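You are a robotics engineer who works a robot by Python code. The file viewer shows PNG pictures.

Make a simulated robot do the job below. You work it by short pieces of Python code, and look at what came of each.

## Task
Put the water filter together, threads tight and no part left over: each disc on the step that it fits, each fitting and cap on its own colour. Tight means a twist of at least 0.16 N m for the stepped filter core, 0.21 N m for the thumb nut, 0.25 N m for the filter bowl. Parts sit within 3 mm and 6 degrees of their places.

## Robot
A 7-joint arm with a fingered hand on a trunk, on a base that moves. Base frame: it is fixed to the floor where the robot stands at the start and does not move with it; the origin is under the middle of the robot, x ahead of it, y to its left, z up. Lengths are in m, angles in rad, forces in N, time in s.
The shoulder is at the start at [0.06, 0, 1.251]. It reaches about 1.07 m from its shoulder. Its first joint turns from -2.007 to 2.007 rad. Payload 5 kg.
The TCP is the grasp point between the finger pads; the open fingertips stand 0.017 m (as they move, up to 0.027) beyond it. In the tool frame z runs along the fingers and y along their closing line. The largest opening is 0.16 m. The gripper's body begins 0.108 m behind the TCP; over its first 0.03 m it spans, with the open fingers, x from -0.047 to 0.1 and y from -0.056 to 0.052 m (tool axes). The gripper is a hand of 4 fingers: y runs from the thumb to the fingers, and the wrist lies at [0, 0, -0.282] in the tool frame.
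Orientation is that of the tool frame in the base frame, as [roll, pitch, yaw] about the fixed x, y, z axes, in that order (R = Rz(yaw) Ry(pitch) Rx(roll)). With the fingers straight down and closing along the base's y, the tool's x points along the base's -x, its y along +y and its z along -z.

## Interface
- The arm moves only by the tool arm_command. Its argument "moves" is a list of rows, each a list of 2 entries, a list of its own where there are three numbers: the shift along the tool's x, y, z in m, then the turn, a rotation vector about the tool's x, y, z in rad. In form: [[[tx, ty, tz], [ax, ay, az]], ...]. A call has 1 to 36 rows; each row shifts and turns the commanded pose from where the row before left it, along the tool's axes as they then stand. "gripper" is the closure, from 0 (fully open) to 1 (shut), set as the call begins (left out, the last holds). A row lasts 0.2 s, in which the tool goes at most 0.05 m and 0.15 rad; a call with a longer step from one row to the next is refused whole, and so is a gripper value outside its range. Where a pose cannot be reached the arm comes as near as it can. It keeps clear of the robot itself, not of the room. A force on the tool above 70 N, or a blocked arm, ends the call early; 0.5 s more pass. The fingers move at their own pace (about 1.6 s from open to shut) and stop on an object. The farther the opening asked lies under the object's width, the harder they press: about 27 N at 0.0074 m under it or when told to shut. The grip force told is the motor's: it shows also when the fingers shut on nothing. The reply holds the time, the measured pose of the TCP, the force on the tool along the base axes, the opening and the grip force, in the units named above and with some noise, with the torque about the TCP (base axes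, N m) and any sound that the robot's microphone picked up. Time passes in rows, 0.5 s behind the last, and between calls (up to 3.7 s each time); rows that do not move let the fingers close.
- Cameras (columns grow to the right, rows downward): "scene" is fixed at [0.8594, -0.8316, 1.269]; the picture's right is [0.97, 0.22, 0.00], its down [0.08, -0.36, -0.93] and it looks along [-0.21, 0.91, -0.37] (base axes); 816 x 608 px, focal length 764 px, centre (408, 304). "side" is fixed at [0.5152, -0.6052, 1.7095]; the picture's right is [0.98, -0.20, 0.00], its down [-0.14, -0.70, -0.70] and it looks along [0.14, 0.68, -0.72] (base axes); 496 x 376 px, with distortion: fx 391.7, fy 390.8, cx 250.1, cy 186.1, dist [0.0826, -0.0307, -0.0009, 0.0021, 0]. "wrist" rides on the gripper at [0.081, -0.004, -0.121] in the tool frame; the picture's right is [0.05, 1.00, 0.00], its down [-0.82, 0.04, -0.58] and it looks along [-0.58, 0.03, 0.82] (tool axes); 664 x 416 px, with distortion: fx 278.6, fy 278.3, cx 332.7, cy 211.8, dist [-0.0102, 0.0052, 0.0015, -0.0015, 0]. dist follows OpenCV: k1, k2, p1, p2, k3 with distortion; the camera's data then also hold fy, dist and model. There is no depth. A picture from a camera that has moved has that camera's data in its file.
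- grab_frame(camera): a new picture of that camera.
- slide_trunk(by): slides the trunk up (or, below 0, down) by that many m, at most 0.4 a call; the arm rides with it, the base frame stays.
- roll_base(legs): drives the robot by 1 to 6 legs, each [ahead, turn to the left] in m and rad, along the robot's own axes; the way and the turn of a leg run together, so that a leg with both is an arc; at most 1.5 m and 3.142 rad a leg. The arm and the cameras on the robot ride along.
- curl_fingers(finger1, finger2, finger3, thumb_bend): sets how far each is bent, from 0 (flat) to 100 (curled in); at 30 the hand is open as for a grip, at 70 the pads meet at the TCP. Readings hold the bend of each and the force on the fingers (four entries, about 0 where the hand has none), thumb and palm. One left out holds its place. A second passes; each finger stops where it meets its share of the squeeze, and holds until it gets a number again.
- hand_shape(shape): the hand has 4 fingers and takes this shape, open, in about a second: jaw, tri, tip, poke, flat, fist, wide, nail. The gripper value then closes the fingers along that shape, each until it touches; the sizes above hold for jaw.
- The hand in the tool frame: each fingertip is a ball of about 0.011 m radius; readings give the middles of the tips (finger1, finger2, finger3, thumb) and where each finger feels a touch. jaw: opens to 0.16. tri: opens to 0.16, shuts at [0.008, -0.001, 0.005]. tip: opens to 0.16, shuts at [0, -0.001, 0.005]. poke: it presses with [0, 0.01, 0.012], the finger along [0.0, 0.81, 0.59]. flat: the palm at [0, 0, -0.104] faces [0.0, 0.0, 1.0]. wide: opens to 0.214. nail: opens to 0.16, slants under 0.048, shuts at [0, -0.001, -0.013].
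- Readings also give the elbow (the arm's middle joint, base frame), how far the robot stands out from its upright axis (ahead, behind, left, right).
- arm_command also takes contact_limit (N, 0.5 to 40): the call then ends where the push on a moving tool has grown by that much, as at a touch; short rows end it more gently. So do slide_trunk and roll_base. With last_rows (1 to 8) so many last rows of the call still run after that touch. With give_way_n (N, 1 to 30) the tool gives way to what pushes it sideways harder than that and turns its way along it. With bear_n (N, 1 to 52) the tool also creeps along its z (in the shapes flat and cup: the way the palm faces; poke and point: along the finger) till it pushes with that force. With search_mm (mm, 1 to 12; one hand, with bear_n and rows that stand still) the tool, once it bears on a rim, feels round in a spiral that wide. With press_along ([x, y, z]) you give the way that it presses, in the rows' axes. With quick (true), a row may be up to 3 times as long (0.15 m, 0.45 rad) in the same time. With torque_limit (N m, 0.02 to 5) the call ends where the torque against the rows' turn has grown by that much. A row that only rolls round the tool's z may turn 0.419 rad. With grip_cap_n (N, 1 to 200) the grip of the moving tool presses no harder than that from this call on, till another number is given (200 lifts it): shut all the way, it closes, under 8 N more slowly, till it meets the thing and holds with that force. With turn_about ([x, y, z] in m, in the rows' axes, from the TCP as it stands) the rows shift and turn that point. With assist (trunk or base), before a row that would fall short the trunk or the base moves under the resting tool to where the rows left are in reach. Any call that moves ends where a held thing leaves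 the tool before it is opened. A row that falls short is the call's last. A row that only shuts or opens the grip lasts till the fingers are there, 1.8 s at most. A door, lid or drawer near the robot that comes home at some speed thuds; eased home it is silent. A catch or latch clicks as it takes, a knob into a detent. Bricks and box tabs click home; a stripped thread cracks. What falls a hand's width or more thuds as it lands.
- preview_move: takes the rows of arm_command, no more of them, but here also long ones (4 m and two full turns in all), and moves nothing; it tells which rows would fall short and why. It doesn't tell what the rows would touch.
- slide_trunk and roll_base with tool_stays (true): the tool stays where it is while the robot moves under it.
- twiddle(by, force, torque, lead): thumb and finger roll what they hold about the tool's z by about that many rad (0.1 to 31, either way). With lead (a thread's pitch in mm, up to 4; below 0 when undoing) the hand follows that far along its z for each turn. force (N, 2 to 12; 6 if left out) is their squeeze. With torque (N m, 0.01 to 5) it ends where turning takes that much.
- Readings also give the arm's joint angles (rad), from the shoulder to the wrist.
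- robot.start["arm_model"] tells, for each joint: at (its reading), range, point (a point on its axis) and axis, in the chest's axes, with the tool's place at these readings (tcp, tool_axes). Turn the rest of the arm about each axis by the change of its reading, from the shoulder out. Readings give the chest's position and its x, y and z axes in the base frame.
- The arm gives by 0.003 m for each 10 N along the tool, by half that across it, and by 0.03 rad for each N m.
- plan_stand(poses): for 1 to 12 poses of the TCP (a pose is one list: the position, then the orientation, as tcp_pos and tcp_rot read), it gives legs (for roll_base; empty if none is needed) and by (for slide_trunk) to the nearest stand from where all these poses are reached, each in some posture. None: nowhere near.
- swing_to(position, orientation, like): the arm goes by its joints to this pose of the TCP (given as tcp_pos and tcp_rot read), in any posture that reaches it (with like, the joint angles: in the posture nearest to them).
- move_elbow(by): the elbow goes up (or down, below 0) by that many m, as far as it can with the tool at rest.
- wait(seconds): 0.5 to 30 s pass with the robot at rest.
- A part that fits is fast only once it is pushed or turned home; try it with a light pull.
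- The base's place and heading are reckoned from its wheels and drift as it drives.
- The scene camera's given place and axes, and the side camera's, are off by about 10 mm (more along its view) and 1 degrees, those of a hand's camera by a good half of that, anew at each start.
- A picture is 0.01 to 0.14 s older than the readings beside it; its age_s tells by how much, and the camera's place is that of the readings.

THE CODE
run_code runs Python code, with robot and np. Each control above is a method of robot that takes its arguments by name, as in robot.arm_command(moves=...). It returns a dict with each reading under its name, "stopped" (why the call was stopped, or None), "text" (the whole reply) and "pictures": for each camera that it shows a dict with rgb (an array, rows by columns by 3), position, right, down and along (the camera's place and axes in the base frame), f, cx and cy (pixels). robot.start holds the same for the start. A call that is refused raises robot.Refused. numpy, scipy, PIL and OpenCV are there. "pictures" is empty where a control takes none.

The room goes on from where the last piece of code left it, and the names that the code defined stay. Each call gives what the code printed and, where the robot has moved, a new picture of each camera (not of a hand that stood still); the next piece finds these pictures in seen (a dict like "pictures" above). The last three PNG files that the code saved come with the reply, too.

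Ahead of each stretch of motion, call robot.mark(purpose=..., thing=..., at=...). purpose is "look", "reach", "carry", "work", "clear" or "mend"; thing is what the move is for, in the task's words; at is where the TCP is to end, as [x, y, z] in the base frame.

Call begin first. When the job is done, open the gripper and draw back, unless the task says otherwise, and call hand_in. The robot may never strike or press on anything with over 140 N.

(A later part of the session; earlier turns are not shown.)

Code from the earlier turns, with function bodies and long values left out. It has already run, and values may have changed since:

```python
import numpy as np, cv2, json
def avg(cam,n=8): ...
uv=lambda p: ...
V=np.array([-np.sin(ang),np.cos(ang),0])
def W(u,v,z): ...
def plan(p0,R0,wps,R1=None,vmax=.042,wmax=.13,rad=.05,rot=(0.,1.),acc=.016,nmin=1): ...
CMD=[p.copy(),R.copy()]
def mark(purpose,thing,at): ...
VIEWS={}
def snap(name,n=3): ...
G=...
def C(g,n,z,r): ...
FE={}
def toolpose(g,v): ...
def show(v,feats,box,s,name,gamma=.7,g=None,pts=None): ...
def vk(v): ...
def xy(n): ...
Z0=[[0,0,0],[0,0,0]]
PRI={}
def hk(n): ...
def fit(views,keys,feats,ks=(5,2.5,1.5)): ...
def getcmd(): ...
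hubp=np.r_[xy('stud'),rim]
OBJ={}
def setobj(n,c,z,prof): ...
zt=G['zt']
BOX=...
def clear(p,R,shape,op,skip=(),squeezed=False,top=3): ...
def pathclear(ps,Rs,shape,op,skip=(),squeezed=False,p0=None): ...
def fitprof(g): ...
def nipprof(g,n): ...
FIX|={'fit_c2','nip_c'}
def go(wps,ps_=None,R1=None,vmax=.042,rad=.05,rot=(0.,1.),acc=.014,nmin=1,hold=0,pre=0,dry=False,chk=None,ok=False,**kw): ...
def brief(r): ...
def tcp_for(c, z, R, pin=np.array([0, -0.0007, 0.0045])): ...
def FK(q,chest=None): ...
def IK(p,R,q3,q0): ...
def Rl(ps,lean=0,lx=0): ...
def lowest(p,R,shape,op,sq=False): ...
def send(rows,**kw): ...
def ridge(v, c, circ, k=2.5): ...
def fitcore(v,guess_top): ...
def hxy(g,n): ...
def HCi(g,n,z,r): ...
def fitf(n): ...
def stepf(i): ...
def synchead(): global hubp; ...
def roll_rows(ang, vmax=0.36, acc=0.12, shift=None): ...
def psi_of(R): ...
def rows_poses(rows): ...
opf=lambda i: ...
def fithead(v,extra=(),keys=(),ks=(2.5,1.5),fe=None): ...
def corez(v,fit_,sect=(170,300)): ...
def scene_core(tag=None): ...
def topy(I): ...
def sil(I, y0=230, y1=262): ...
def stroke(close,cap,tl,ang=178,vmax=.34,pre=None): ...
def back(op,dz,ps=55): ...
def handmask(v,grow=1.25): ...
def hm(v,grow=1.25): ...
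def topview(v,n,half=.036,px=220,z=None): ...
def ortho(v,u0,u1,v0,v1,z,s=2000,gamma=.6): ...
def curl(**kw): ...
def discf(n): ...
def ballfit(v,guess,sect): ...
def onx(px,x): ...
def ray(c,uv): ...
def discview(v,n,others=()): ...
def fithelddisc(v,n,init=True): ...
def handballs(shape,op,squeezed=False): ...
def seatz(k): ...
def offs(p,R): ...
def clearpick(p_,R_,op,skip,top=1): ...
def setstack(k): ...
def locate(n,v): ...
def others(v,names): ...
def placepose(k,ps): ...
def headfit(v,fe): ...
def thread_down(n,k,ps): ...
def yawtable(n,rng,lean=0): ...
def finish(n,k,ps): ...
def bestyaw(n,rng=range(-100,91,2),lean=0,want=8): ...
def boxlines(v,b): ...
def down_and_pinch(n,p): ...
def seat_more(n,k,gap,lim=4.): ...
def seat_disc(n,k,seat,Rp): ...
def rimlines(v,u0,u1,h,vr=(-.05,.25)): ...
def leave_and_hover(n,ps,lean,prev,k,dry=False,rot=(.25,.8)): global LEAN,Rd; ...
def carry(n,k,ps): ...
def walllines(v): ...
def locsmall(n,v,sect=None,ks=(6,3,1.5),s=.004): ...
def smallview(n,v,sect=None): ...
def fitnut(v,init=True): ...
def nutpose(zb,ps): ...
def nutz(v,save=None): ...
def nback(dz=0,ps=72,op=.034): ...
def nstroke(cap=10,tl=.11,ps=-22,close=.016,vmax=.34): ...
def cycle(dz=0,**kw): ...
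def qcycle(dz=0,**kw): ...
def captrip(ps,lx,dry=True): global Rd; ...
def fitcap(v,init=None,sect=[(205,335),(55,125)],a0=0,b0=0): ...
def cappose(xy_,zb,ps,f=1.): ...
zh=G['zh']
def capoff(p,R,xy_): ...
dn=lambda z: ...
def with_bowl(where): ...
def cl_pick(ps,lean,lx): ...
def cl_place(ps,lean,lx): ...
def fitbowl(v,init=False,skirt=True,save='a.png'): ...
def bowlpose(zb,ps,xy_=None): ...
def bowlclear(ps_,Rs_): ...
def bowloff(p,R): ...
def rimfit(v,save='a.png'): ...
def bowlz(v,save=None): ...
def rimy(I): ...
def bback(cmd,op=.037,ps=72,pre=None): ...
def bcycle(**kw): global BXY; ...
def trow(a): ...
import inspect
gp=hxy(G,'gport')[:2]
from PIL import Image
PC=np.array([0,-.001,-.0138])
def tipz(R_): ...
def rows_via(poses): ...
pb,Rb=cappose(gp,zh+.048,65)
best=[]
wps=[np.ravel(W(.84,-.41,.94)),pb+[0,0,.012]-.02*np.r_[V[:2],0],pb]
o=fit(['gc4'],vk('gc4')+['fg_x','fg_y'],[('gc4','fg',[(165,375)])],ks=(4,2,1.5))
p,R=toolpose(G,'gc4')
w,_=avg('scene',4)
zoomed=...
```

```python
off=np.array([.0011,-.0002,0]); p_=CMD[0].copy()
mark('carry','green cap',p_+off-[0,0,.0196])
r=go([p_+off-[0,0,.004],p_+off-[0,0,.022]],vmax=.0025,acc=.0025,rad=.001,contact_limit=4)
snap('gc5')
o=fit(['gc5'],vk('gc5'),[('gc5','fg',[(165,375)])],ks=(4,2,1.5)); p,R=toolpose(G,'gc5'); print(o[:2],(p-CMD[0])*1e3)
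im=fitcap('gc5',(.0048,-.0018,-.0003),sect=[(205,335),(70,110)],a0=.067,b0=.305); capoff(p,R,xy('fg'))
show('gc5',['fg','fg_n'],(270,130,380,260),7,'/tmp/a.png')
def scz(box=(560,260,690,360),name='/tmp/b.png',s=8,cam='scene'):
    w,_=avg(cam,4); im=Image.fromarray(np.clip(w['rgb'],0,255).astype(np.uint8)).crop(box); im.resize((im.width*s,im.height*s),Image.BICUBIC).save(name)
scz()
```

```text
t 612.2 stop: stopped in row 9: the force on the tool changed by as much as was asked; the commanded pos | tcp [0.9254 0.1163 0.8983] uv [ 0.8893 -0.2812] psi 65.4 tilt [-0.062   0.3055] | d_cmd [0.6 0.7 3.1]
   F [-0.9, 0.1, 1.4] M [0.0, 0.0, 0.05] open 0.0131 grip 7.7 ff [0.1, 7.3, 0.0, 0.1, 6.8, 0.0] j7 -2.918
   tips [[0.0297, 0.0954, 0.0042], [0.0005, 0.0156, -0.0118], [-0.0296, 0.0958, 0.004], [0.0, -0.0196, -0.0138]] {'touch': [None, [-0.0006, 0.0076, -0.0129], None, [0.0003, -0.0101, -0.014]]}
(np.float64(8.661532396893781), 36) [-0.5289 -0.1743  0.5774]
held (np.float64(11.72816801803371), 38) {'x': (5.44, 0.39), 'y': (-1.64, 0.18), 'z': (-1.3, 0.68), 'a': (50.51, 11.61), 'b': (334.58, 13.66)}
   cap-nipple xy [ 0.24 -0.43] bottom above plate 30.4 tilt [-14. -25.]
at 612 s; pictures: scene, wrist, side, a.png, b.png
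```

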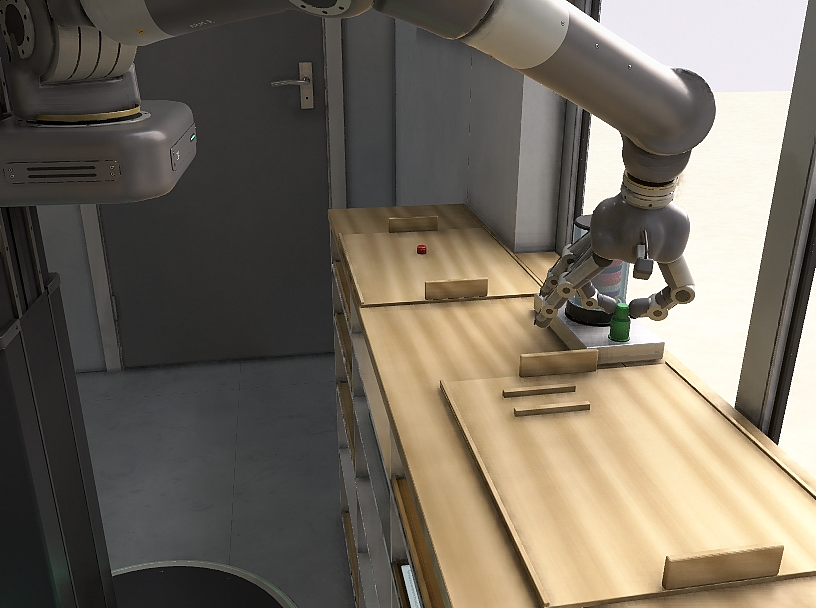

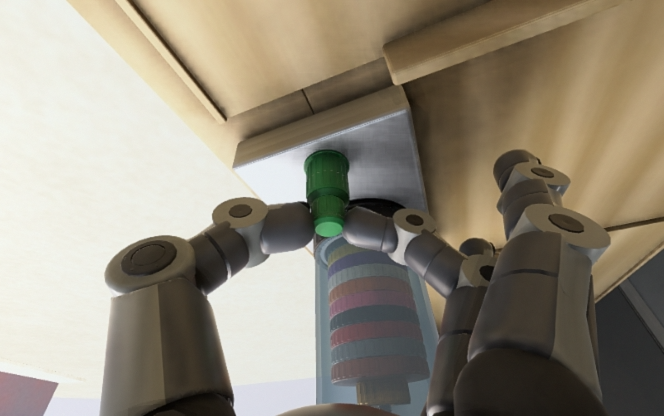

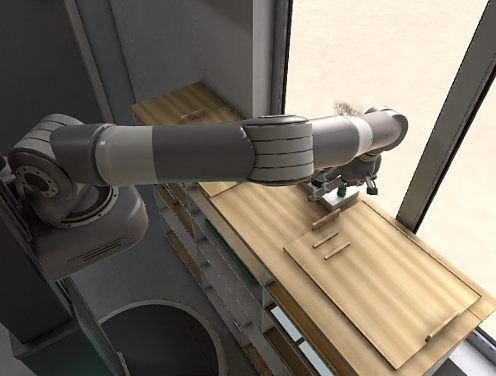

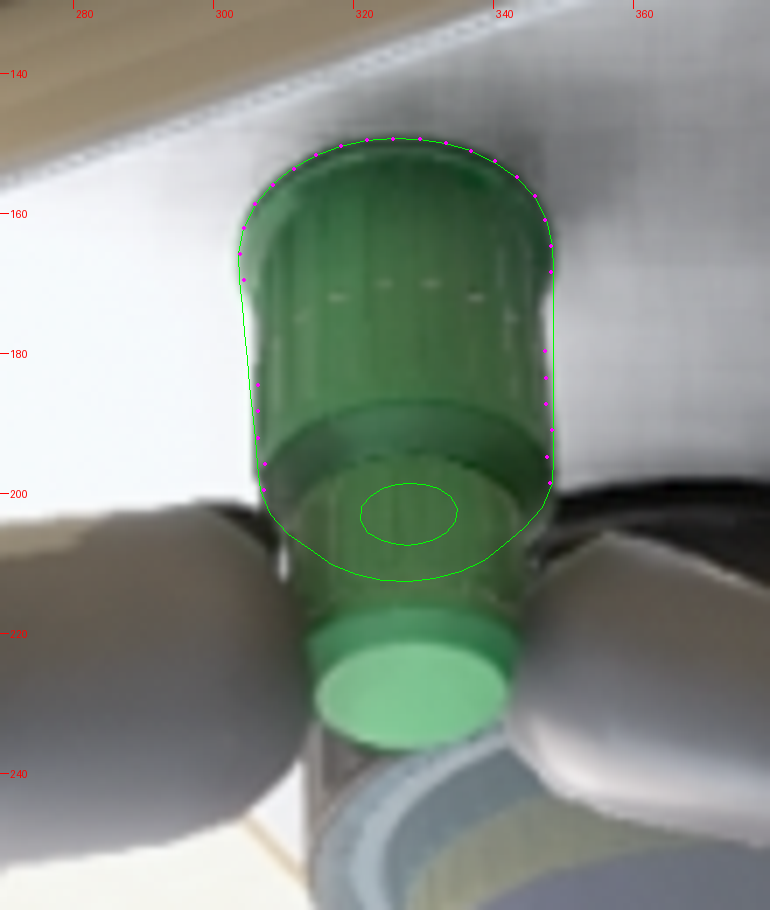

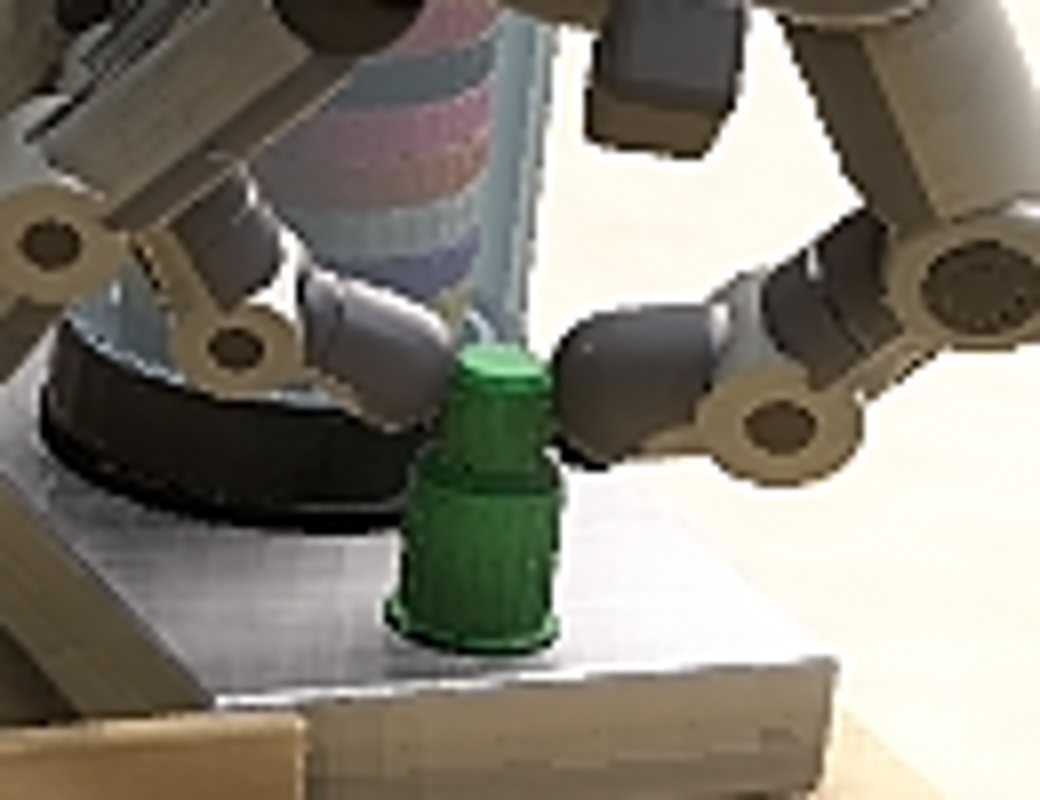

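```python
CMD[:]=getcmd()
mark('work','green cap',CMD[0]-[0,0,.002])
r=send([dn(.0012),dn(.0012),Z0]); print(r.get('heard'),r['contact_force'])
h1=r.get('heard')
mark('clear','green cap',CMD[0]+[0,0,.0015])
r=send([dn(-.0015),Z0],gripper=1-.024/.16); print(r.get('heard'))
snap('gc6'); o=fit(['gc6'],vk('gc6'),[('gc6','fg',[(165,375)])],ks=(4,2,1.5))
show('gc6',['fg'],(270,130,380,260),7,'/tmp/a.png'); scz()
```

```text
t 612.9 stop:  | tcp [0.9251 0.1166 0.899 ] uv [ 0.8891 -0.2808] psi 65.5 tilt [-0.0626  0.3054] | d_cmd [0.3 0.4 3. ]
   F [-0.9, 0.3, 4.9] M [-0.06, -0.01, -0.01] open 0.0129 grip 10.2 ff [0.0, 9.6, 0.0, 0.1, 8.8, 0.0] j7 -2.918
   tips [[0.0303, 0.0935, 0.0042], [0.0005, 0.0156, -0.0118], [-0.03, 0.0942, 0.0041], [-0.0003, -0.0202, -0.0157]] {'touch': [None, [-0.0005, 0.0078, -0.0137], None, [-0.0005, -0.0099, -0.0136]]}
None [-0.9, 0.3, 4.9]
t 613.8 stop:  | tcp [0.9251 0.1164 0.8952] uv [ 0.889 -0.281] psi 65.3 tilt [-0.0614  0.3028] | d_cmd [ 0.3  0.2 -2.3]
   F [0.7, -0.8, 0.2] M [0.0, 0.0, -0.01] open 0.0191 grip 0.1 ff [0.0, 0.0, 0.0, 0.0, 0.1, 0.1] j7 -2.918
   tips [[0.0303, 0.0935, 0.0042], [-0.0004, 0.0204, -0.0122], [-0.03, 0.0942, 0.0041], [-0.0004, -0.0234, -0.0143]] {'heard': 'snap'}
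snap
at 614 s; pictures: scene, wrist, side, a.png, b.png
```

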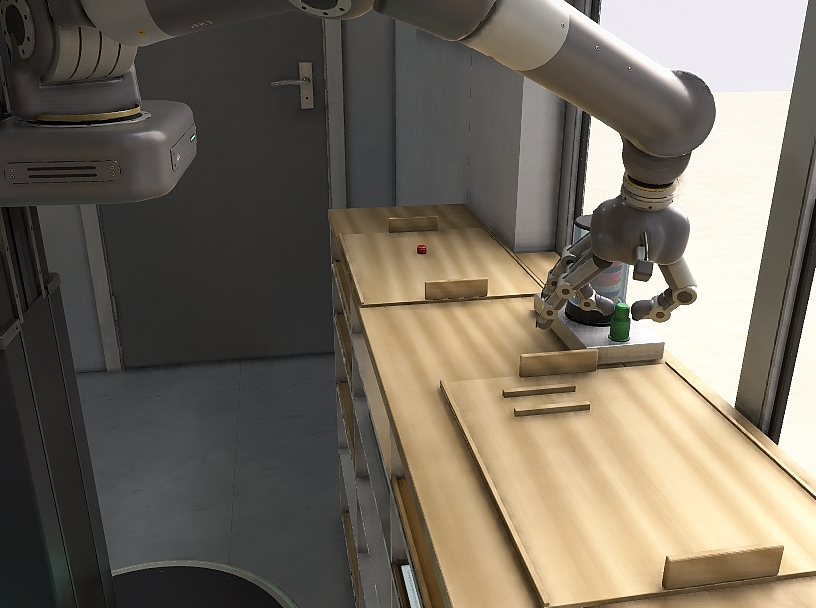

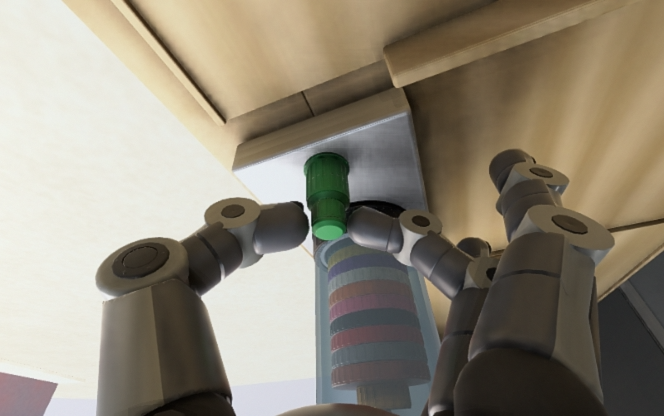

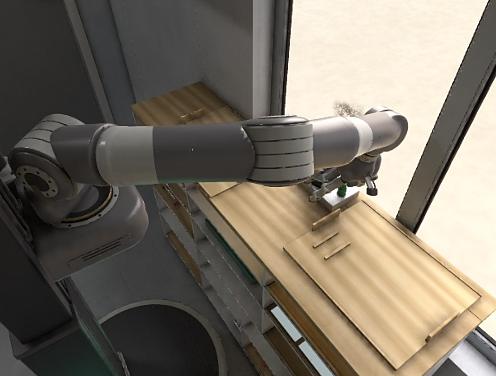

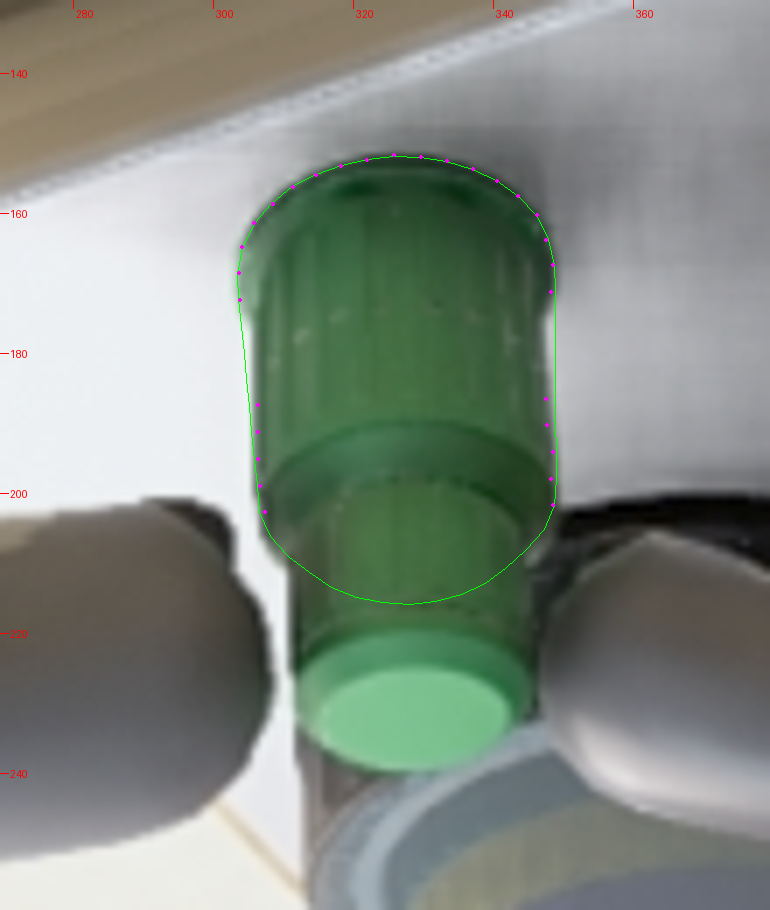

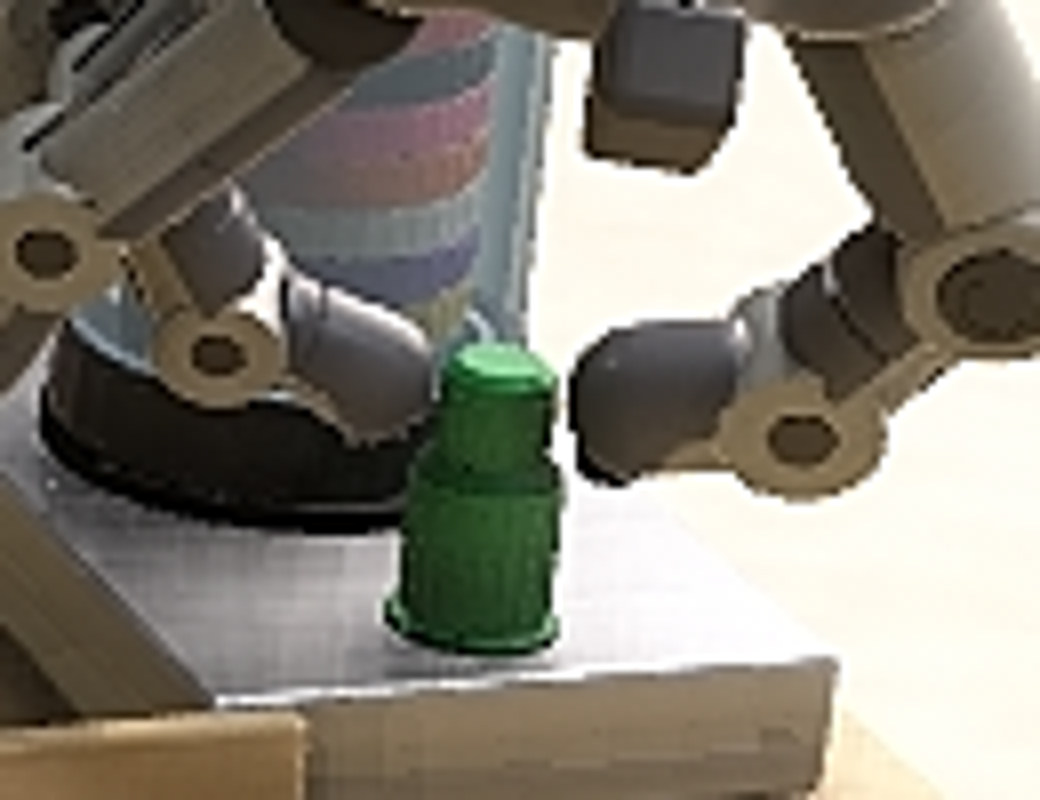

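```python
setobj('gcap',xy('fg'),zh+.0300,[(.0089,0,.016)])
print({n:(np.round(a,3),np.round(b,3)) for n,(a,b) in BOX.items()})
for ps in(15,25,35,45,55):
    R_=Rl(ps,0,-1); p_=tcp_for(xy('rcap'),zt+.0125,R_,PC); p2=tcp_for(hubp[:2],1.0176+.0125,R_,PC)
    print(ps,clearpick(p_,R_,.026,['rcap'],2),clear(p2,R_,'nail2',.014,['bowl','nutS','stack','core'],True,2),clear(p2,R_,'nail2',.03,['bowl','nutS','stack','core'],False,1))
Rd=Rl(35,0,-1); pd=tcp_for(xy('rcap'),zt+.0125,Rd,PC); hov=pd+[0,0,.024]
CMD[:]=getcmd(); p0=CMD[0].copy(); uh=uv(hov).ravel()
best=[]
for w1 in((.885,-.292,.925),(.88,-.30,.93)):
  for w2 in((.76,-.30,.95),(.75,-.27,.95),(.76,-.28,.98),(.74,-.26,.96)):
    for r0 in(.15,.3):
        wps=[np.ravel(W(*w1)),np.ravel(W(*w2)),np.ravel(W(uh[0],uh[1]-.10,.94)),hov+[0,0,.035],hov]
        ps_,Rs_=plan(CMD[0],CMD[1],wps,Rd,vmax=.044,rad=.06,rot=(r0,.85),acc=.012,nmin=1)
        c=pathclear(ps_,Rs_,'nail2',.03,['gcap','gfit','rcap','stack','core','nutS'],True); c2=pathclear(ps_[:4],Rs_[:4],'nail2',.028,[k for k in list(OBJ)+list(BOX) if k!='gcap'],True); best.append((c[0][0],len(ps_),w1,w2,r0,c[:3],c2))
best.sort(key=lambda b:-b[0])
for b in best[:6]: print(b)
```

```text
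{'pane': (array([ 0.981, -2.   ,  0.   ]), array([2, 2, 3])), 'post': (array([ 0.955, -0.51 ,  0.   ]), array([ 2.  , -0.42,  3.  ])), 'wall': (array([0.89, 0.14, 0.  ]), array([2, 2, 3])), 'plate': (array([ 0.833, -0.306,  0.   ]), array([ 0.943, -0.11 ,  0.868])), 'h1': (array([0.683, 0.312, 0.   ]), array([0.79 , 0.327, 0.878])), 'h2': (array([ 0.679, -0.054,  0.   ]), array([ 0.779, -0.048,  0.876])), 'h3': (array([ 0.735, -0.332,  0.   ]), array([ 0.84 , -0.32 ,  0.876])), 'h4': (array([ 0.728, -0.7  ,  0.   ]), array([ 0.83 , -0.688,  0.876])), 'rimF': (array([ 0.581, -0.055,  0.   ]), array([0.589, 0.33 , 0.851])), 'rimB': (array([ 0.875, -0.055,  0.   ]), array([0.881, 0.33 , 0.85 ])), 'railA': (array([ 0.701, -0.421,  0.   ]), array([ 0.792, -0.412,  0.854])), 'railB': (array([ 0.701, -0.378,  0.   ]), array([ 0.792, -0.368,  0.854])), 'rimF2': (array([ 0.634, -0.7  ,  0.   ]), array([ 0.642, -0.33 ,  0.85 ])), 'rimB2': (array([ 0.926, -0.7  ,  0.   ]), array([ 0.934, -0.33 ,  0.85 ]))}
15 [(np.float64(-5.1), 'h1', 'f3'), (np.float64(59.6), 'rimF', 'f1')] [(30.3, 'pane', 'wrist'), (88.8, 'bcapS', 'f3')] [(30.3, 'pane', 'wrist')]
25 [(np.float64(-2.6), 'h1', 'f3'), (np.float64(41.1), 'rimF', 'f1')] [(29.7, 'pane', 'wrist'), (89.2, 'bcapS', 'f3')] [(29.7, 'pane', 'wrist')]
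35 [(np.float64(6.7), 'h1', 'f3'), (np.float64(25.2), 'rimF', 'f1')] [(26.9, 'pane', 'body'), (91.2, 'bcapS', 'f3')] [(26.9, 'pane', 'body')]
45 [(np.float64(12.5), 'rimF', 'f1'), (np.float64(27.2), 'h1', 'f3')] [(24.8, 'pane', 'body'), (95.2, 'bcapS', 'f3')] [(24.8, 'pane', 'body')]
55 [(np.float64(3.8), 'rimF', 'f1'), (np.float64(46.3), 'h1', 'f3')] [(21.7, 'pane', 'th'), (100.9, 'bcapS', 'f3')] [(18.3, 'pane', 'th')]
(7.7, 18, (0.885, -0.292, 0.925), (0.76, -0.3, 0.95), 0.15, [(7.7, 'h1', 'f3', 18), (12.6, 'bowl', 'f3', 1), (15.3, 'pane', 'th', 1)], [(5.6, 'gcap', 'th', 1)])
(7.7, 18, (0.885, -0.292, 0.925), (0.76, -0.3, 0.95), 0.3, [(7.7, 'h1', 'f3', 18), (12.6, 'bowl', 'f3', 1), (15.3, 'pane', 'th', 1)], [(5.6, 'gcap', 'th', 1)])
(7.7, 17, (0.885, -0.292, 0.925), (0.75, -0.27, 0.95), 0.15, [(7.7, 'h1', 'f3', 17), (12.7, 'bowl', 'f3', 1), (15.3, 'pane', 'th', 1)], [(5.4, 'gcap', 'th', 2)])
(7.7, 17, (0.885, -0.292, 0.925), (0.75, -0.27, 0.95), 0.3, [(7.7, 'h1', 'f3', 17), (12.7, 'bowl', 'f3', 1), (15.3, 'pane', 'th', 1)], [(5.4, 'gcap', 'th', 2)])
(7.7, 18, (0.885, -0.292, 0.925), (0.76, -0.28, 0.98), 0.15, [(7.7, 'h1', 'f3', 18), (12.6, 'bowl', 'f3', 1), (15.3, 'pane', 'th', 1)], [(5.6, 'gcap', 'th', 1)])
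(7.7, 18, (0.885, -0.292, 0.925), (0.76, -0.28, 0.98), 0.3, [(7.7, 'h1', 'f3', 18), (12.6, 'bowl', 'f3', 1), (15.3, 'pane', 'th', 1)], [(5.6, 'gcap', 'th', 1)])
at 614 s; pictures: scene, wrist, side
```

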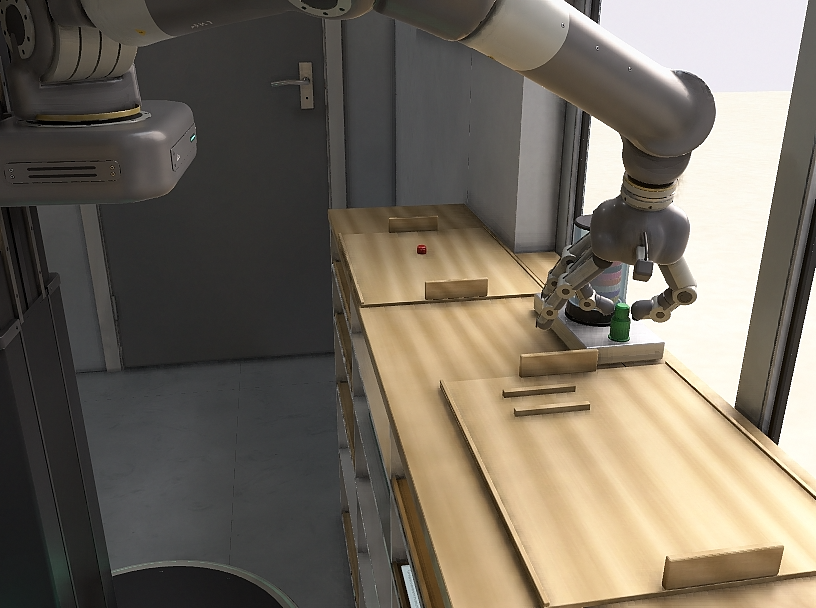

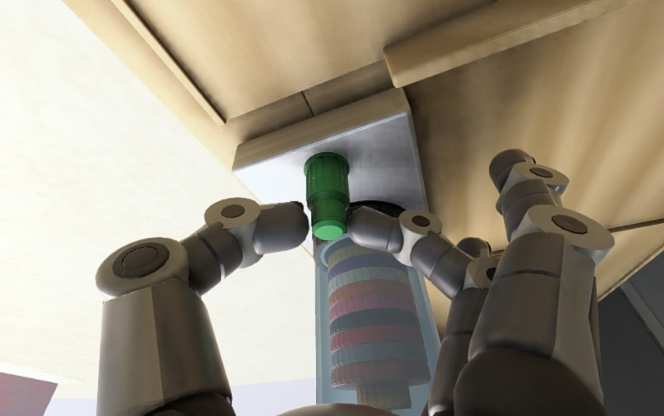

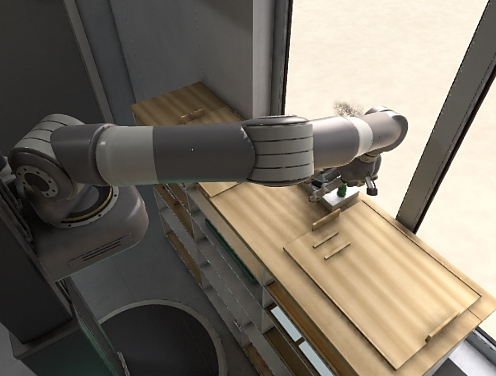

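```python
Rd=Rl(43,0,-1); pd=tcp_for(xy('rcap'),zt+.0125,Rd,PC); hov=pd+[0,0,.024]; uh=uv(hov).ravel()
wps=[np.ravel(W(.882,-.296,.935)),np.ravel(W(.745,-.275,.955)),np.ravel(W(uh[0],uh[1]-.10,.94)),hov+[0,0,.035],hov]
ps_,Rs_=plan(CMD[0],CMD[1],wps,Rd,vmax=.044,rad=.06,rot=(.25,.85),acc=.011,nmin=1)
for p_,R_ in zip(ps_,Rs_): print(np.round(uv(p_),3), clear(p_,R_,'nail2',.03,['nutS','stack','core'],True,2))
c=pathclear(ps_,Rs_,'nail2',.03,['gcap','gfit','rcap','stack','core','nutS'],True); assert c[0][0]>10
mark('reach','red cap',hov)
r=go(wps,R1=Rd,vmax=.044,rad=.06,rot=(.25,.85),acc=.011,chk=('nail2',.03,['gcap','gfit','rcap','stack','core','nutS'],True),gripper=1-.032/.16)
p,R=locsmall('rcap','rc1')
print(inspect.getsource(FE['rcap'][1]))
show('rc1',['rcap'],(290,160,370,230),10,'/tmp/a.png'); scz()
```

```text
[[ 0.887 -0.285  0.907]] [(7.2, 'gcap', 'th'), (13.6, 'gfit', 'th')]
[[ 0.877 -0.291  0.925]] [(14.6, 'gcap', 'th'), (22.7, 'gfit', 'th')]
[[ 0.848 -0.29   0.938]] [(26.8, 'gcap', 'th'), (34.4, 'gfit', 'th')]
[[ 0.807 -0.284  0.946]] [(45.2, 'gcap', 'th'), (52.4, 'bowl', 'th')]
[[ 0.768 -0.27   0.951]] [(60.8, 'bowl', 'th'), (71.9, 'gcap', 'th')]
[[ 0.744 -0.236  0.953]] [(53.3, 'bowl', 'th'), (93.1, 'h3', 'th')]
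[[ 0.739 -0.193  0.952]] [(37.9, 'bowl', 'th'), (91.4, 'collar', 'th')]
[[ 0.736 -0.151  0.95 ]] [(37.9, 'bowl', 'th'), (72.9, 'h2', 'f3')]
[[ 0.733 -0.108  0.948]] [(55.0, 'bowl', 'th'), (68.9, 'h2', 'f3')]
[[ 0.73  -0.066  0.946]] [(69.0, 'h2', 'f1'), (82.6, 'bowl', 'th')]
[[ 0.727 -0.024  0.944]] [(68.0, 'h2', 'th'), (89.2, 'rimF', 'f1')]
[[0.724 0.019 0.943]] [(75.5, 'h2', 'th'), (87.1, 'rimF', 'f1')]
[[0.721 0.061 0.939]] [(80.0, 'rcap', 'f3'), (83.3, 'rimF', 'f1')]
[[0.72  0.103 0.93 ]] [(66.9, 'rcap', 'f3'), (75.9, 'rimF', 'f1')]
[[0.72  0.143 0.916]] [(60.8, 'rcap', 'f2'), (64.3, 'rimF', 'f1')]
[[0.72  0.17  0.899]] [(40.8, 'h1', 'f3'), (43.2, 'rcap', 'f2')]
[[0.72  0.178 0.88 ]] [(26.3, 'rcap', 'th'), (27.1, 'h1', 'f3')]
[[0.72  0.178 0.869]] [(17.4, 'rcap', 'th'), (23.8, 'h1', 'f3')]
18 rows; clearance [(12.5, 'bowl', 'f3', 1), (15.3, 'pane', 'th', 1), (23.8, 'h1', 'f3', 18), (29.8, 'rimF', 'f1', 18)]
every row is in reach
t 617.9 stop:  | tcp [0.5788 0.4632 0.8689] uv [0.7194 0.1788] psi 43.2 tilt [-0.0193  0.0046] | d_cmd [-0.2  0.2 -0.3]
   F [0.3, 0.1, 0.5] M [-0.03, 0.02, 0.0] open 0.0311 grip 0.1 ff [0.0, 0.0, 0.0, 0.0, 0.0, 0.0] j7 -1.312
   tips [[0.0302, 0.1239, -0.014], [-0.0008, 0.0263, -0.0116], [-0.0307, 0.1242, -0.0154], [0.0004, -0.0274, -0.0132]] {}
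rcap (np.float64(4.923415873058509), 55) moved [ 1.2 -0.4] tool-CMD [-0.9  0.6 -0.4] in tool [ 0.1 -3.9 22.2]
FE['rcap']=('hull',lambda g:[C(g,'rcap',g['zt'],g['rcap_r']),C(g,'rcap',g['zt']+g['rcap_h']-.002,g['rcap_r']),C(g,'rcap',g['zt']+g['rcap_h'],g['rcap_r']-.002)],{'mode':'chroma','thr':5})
at 618 s; pictures: scene, wrist, side, a.png, b.png
```

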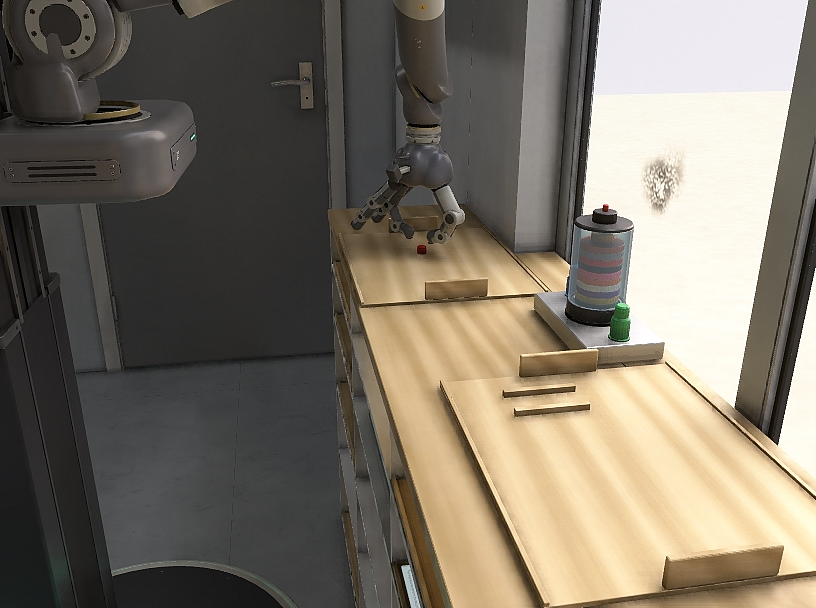

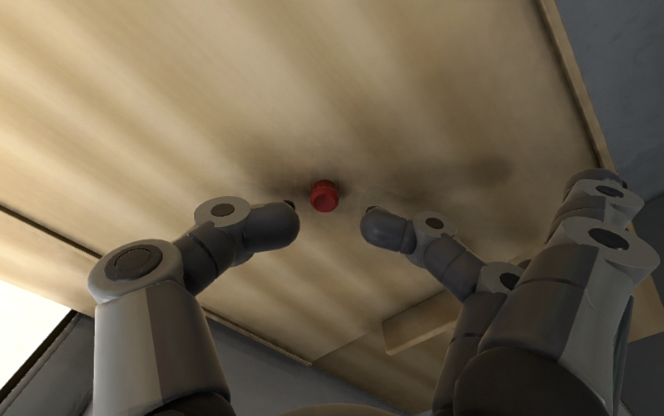

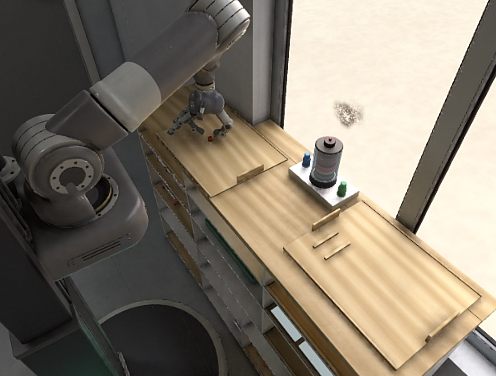

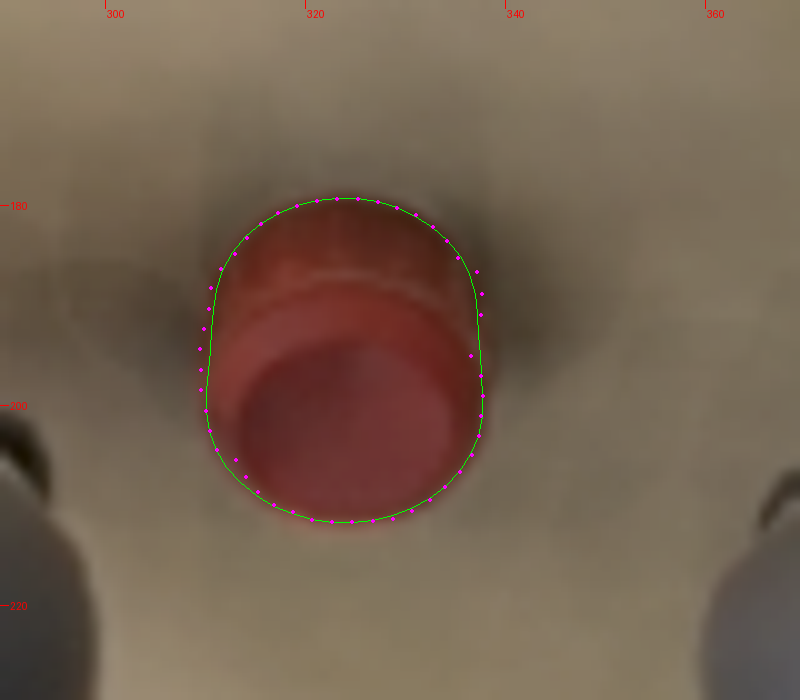

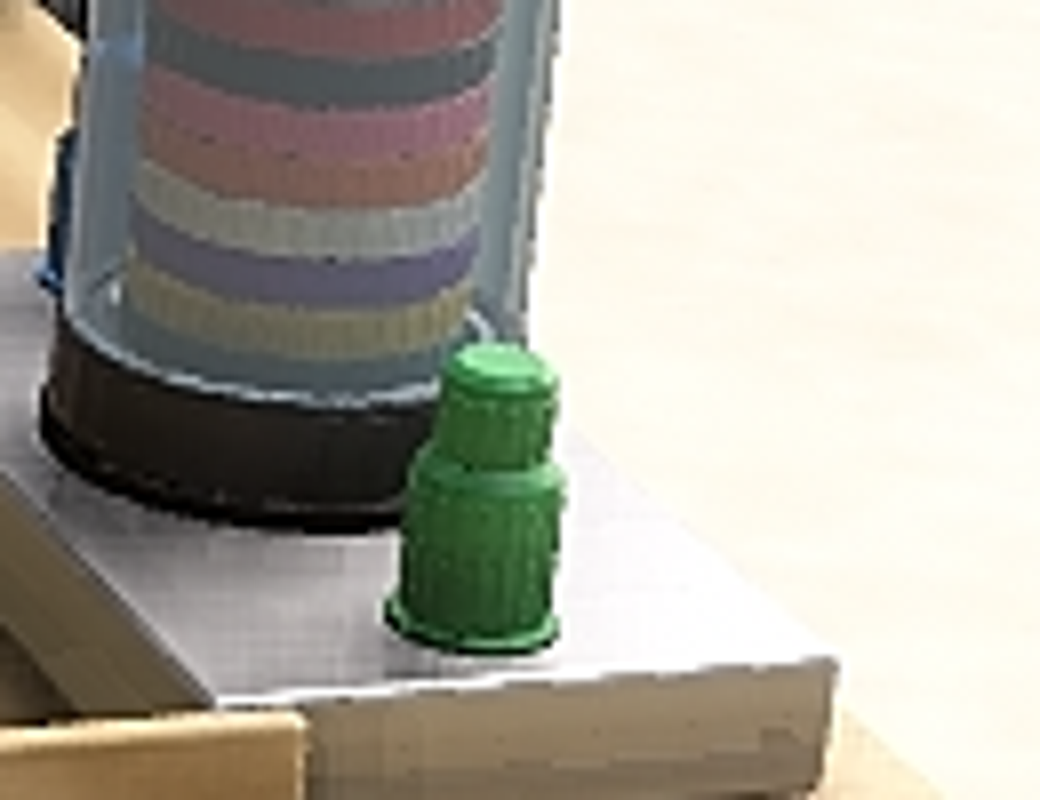

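```python
G['rcap_tr']=.0064; PRI['rcap_tr']=(.0064,.001); PRI['rcap_r']=(.0084,.0006); PRI['rcap_h']=(.0135,.0015); G['rcap_s']=.003; PRI['rcap_s']=(.003,.0008)
FIX.update(['rcap_tr','rcap_s'])
FE['rcap']=('hull',lambda g:[C(g,'rcap',g['zt'],g['rcap_r']),C(g,'rcap',g['zt']+g['rcap_h']-g['rcap_s'],g['rcap_r']),C(g,'rcap',g['zt']+g['rcap_h'],g['rcap_tr'])],{'mode':'chroma','thr':5})
FE['rcap_t']=('hull',lambda g:[C(g,'rcap',g['zt']+g['rcap_h'],g['rcap_tr'])],{'mode':'rgb'})
FE['rcap_sh']=('hull',lambda g:[C(g,'rcap',g['zt']+g['rcap_h']-g['rcap_s'],g['rcap_r'])],{'mode':'rgb'})
snap('rc1',8)
o=fit(['rc1'],vk('rc1')+['rcap_x','rcap_y','rcap_r','rcap_h','rcap_tr','rcap_s'],[('rc1','rcap',None),('rc1','rcap_t',[(170,370)])],ks=(2,1.5,1.5))
print(o[:2],{k:(round(G[k]*1e3,2),round(o[2][k]*1e3,2)) for k in o[2] if k.startswith('rcap')})
p,R=toolpose(G,'rc1'); print((p-CMD[0])*1e3,R.T@(np.r_[xy('rcap'),zt]-p)*1e3)
show('rc1',['rcap','rcap_t','rcap_sh'],(300,170,350,220),16,'/tmp/a.png',gamma=.55)
```

```text
(np.float64(4.839326041003794), 71) {'rcap_x': (np.float64(581.48), np.float64(0.61)), 'rcap_y': (np.float64(462.34), np.float64(0.71)), 'rcap_r': (np.float64(8.47), np.float64(0.14)), 'rcap_h': (np.float64(13.0), np.float64(0.45)), 'rcap_tr': (np.float64(6.32), np.float64(0.1)), 'rcap_s': (np.float64(2.73), np.float64(0.39))}
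[-0.8734  0.5652 -0.3929] [-0.2406 -3.9549 22.2547]
at 618 s; pictures: a.png
```

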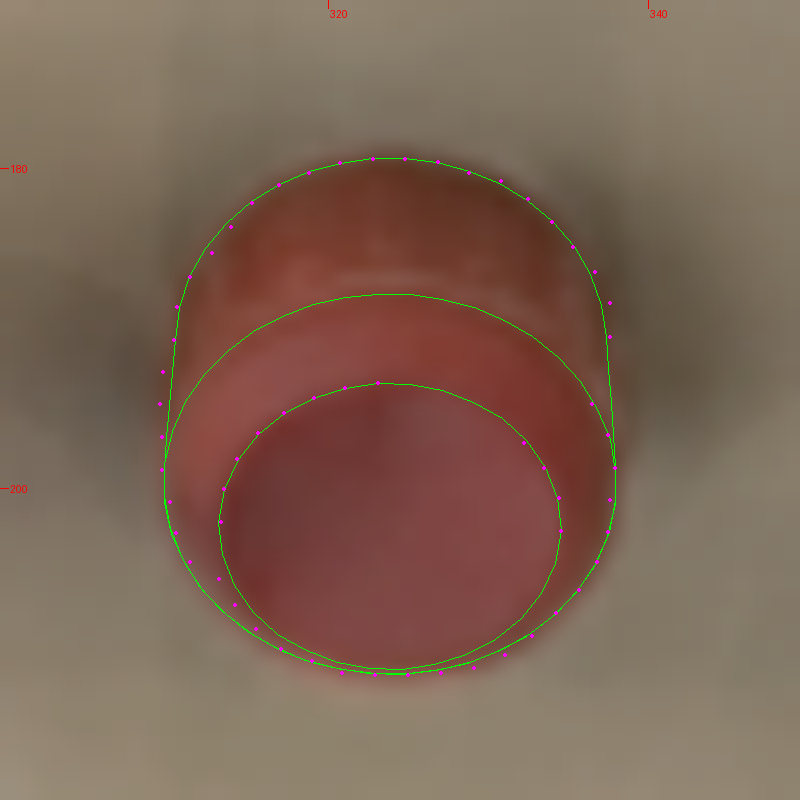

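```python
Rd=Rl(43,0,-2); pd=tcp_for(xy('rcap'),zt+.0122,Rd,PC+[.0003,0,0])
CMD[0]=CMD[0]+(p-CMD[0])*[.8,.8,1]
mark('reach','red cap',pd)
r=go([pd+[0,0,.017],pd-[0,0,.0025]],R1=Rd,vmax=.004,acc=.004,rad=.002,contact_limit=3,gripper=1-.025/.16)
p,R,d=smallview('rcap','rc2')
cc=R.T@(np.r_[xy('rcap'),zt+.011]-p); print('cap axis at 11 mm, in tool',(cc*1e3).round(1))
show('rc2',['rcap','rcap_t'],(270,180,390,270),7,'/tmp/a.png')
```

```text
t 620.0 stop: stopped in row 7: the force on the tool changed by as much as was asked; the commanded pos | tcp [0.5819 0.4639 0.8453] uv [0.7225 0.1781] psi 43.1 tilt [-0.0298  0.0078] | d_cmd [1.7 0.7 2.9]
   F [0.1, -0.8, 1.0] M [0.0, -0.02, 0.0] open 0.0253 grip 0.0 ff [0.0, 0.0, 0.1, 0.0, 1.4, 0.1] j7 -1.306
   tips [[0.0303, 0.122, -0.013], [0.0001, 0.0226, -0.012], [-0.03, 0.1246, -0.0148], [-0.0002, -0.0256, -0.0138]] {'touch': [None, None, None, [0.0, -0.0252, -0.0005]]}
(np.float64(6.372097903856005), 52) tool-CMD [-1.1 -0.5 -0.4] in tool [ 0.8 -0.9 -1.6]
cap axis at 11 mm, in tool [  0.8  -0.6 -12.6]
at 620 s; pictures: scene, wrist, side, a.png
```

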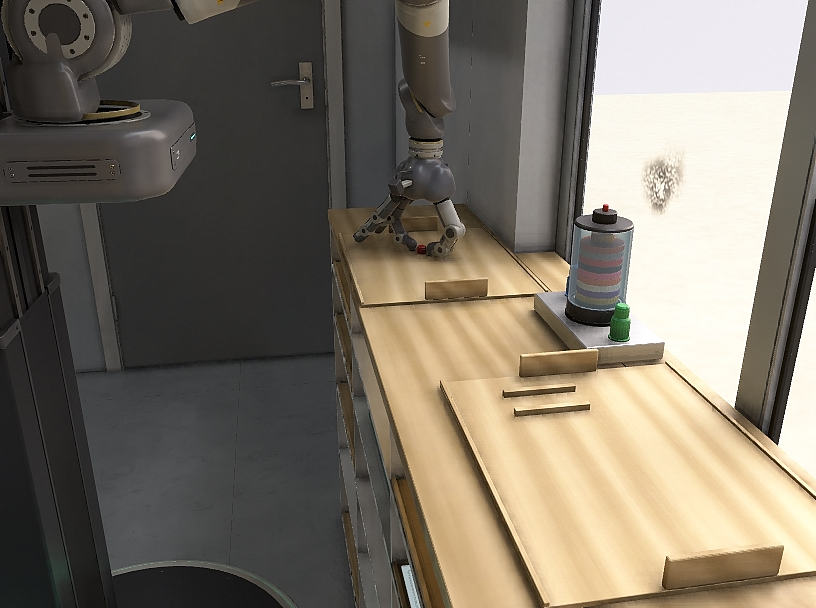

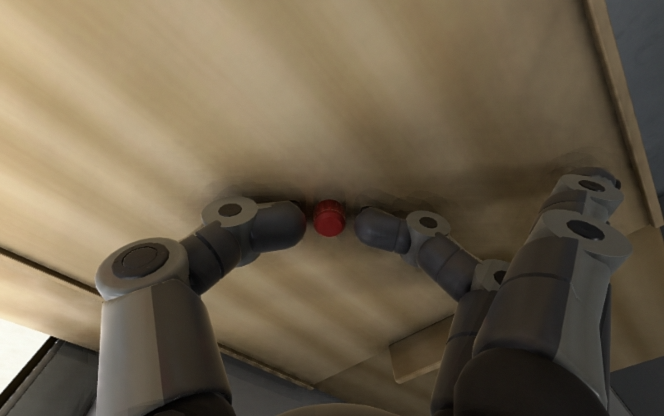

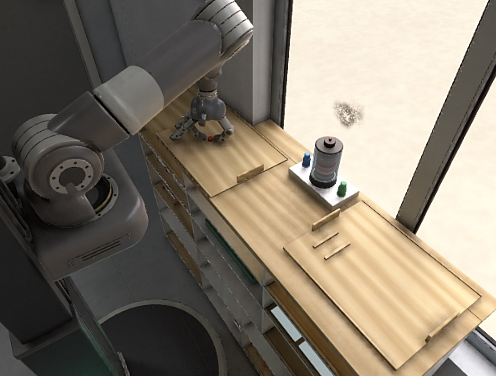

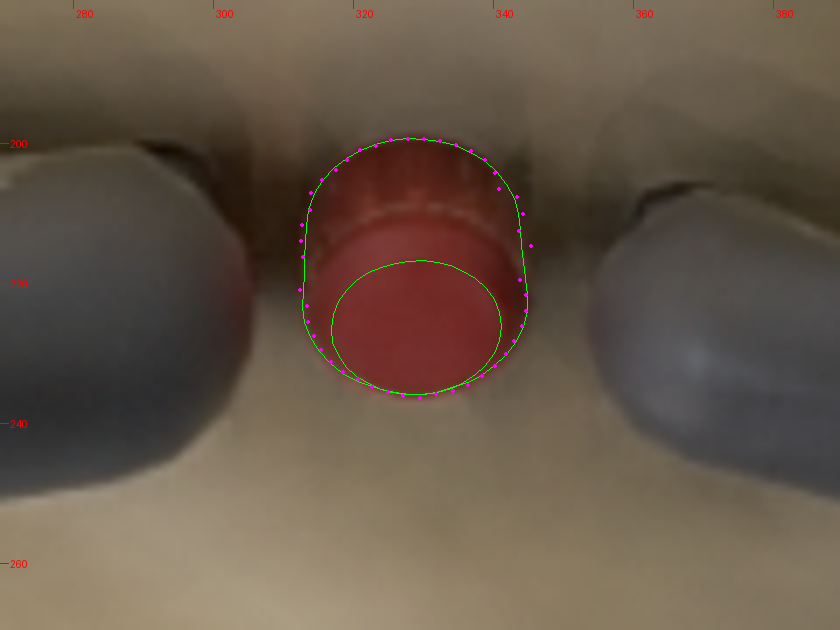

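```python
CMD[:]=getcmd()
row=dn(.001); row[0][0]+=.0005
mark('reach','red cap',CMD[0])
r=send([row,Z0,Z0],gripper=1-.003/.16,grip_cap_n=10)
if .010<r['opening']<.017 and r['grasp_force']>3.5:
    mark('carry','red cap',CMD[0]+[0,0,.03])
    r=send([dn(-.004),dn(-.008),dn(-.011),dn(-.007)])
snap('rc3',5)
a=VIEWS['rc2']['rgb'][185:255,295:360]; b=VIEWS['rc3']['rgb'][185:255,295:360]
Image.fromarray((255*(np.clip(np.hstack([a,b]),0,255)/255)**.7).astype(np.uint8)).resize((1300,700),Image.BICUBIC).save('/tmp/a.png')
```

```text
t 621.1 stop:  | tcp [0.5809 0.4621 0.845 ] uv [0.7209 0.1769] psi 43.1 tilt [-0.0298  0.0078] | d_cmd [ 1.1 -0.6  0.3]
   F [0.6, 0.8, -0.2] M [-0.05, 0.03, -0.01] open 0.0148 grip 9.8 ff [0.0, 3.8, 0.0, 0.1, 4.5, 0.0] j7 -1.302
   tips [[0.0305, 0.1188, -0.0104], [-0.0008, 0.0165, -0.0134], [-0.0301, 0.1199, -0.0113], [0.0003, -0.0203, -0.0153]] {'mean force': [-0.09, -0.17, 1.55], 'touch': [None, [-0.0008, 0.0084, -0.0133], None, [-0.0011, -0.0114, -0.0116]]}
t 622.3 stop:  | tcp [0.5811 0.463  0.8749] uv [0.7214 0.1777] psi 43.1 tilt [-0.0311  0.0073] | d_cmd [1.3 0.3 0.2]
   F [0.4, 0.1, 0.4] M [-0.03, -0.03, -0.03] open 0.0127 grip 4.8 ff [0.1, 3.5, 0.0, 0.0, 3.6, 0.0] j7 -1.328
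   tips [[0.03, 0.1018, 0.0008], [-0.0007, 0.0164, -0.0115], [-0.0305, 0.1009, 0.001], [0.0001, -0.0202, -0.014]] {'touch': [None, [-0.0005, 0.0073, -0.0118], None, [-0.0024, -0.009, -0.0137]]}
at 622 s; pictures: scene, wrist, side, a.png
```

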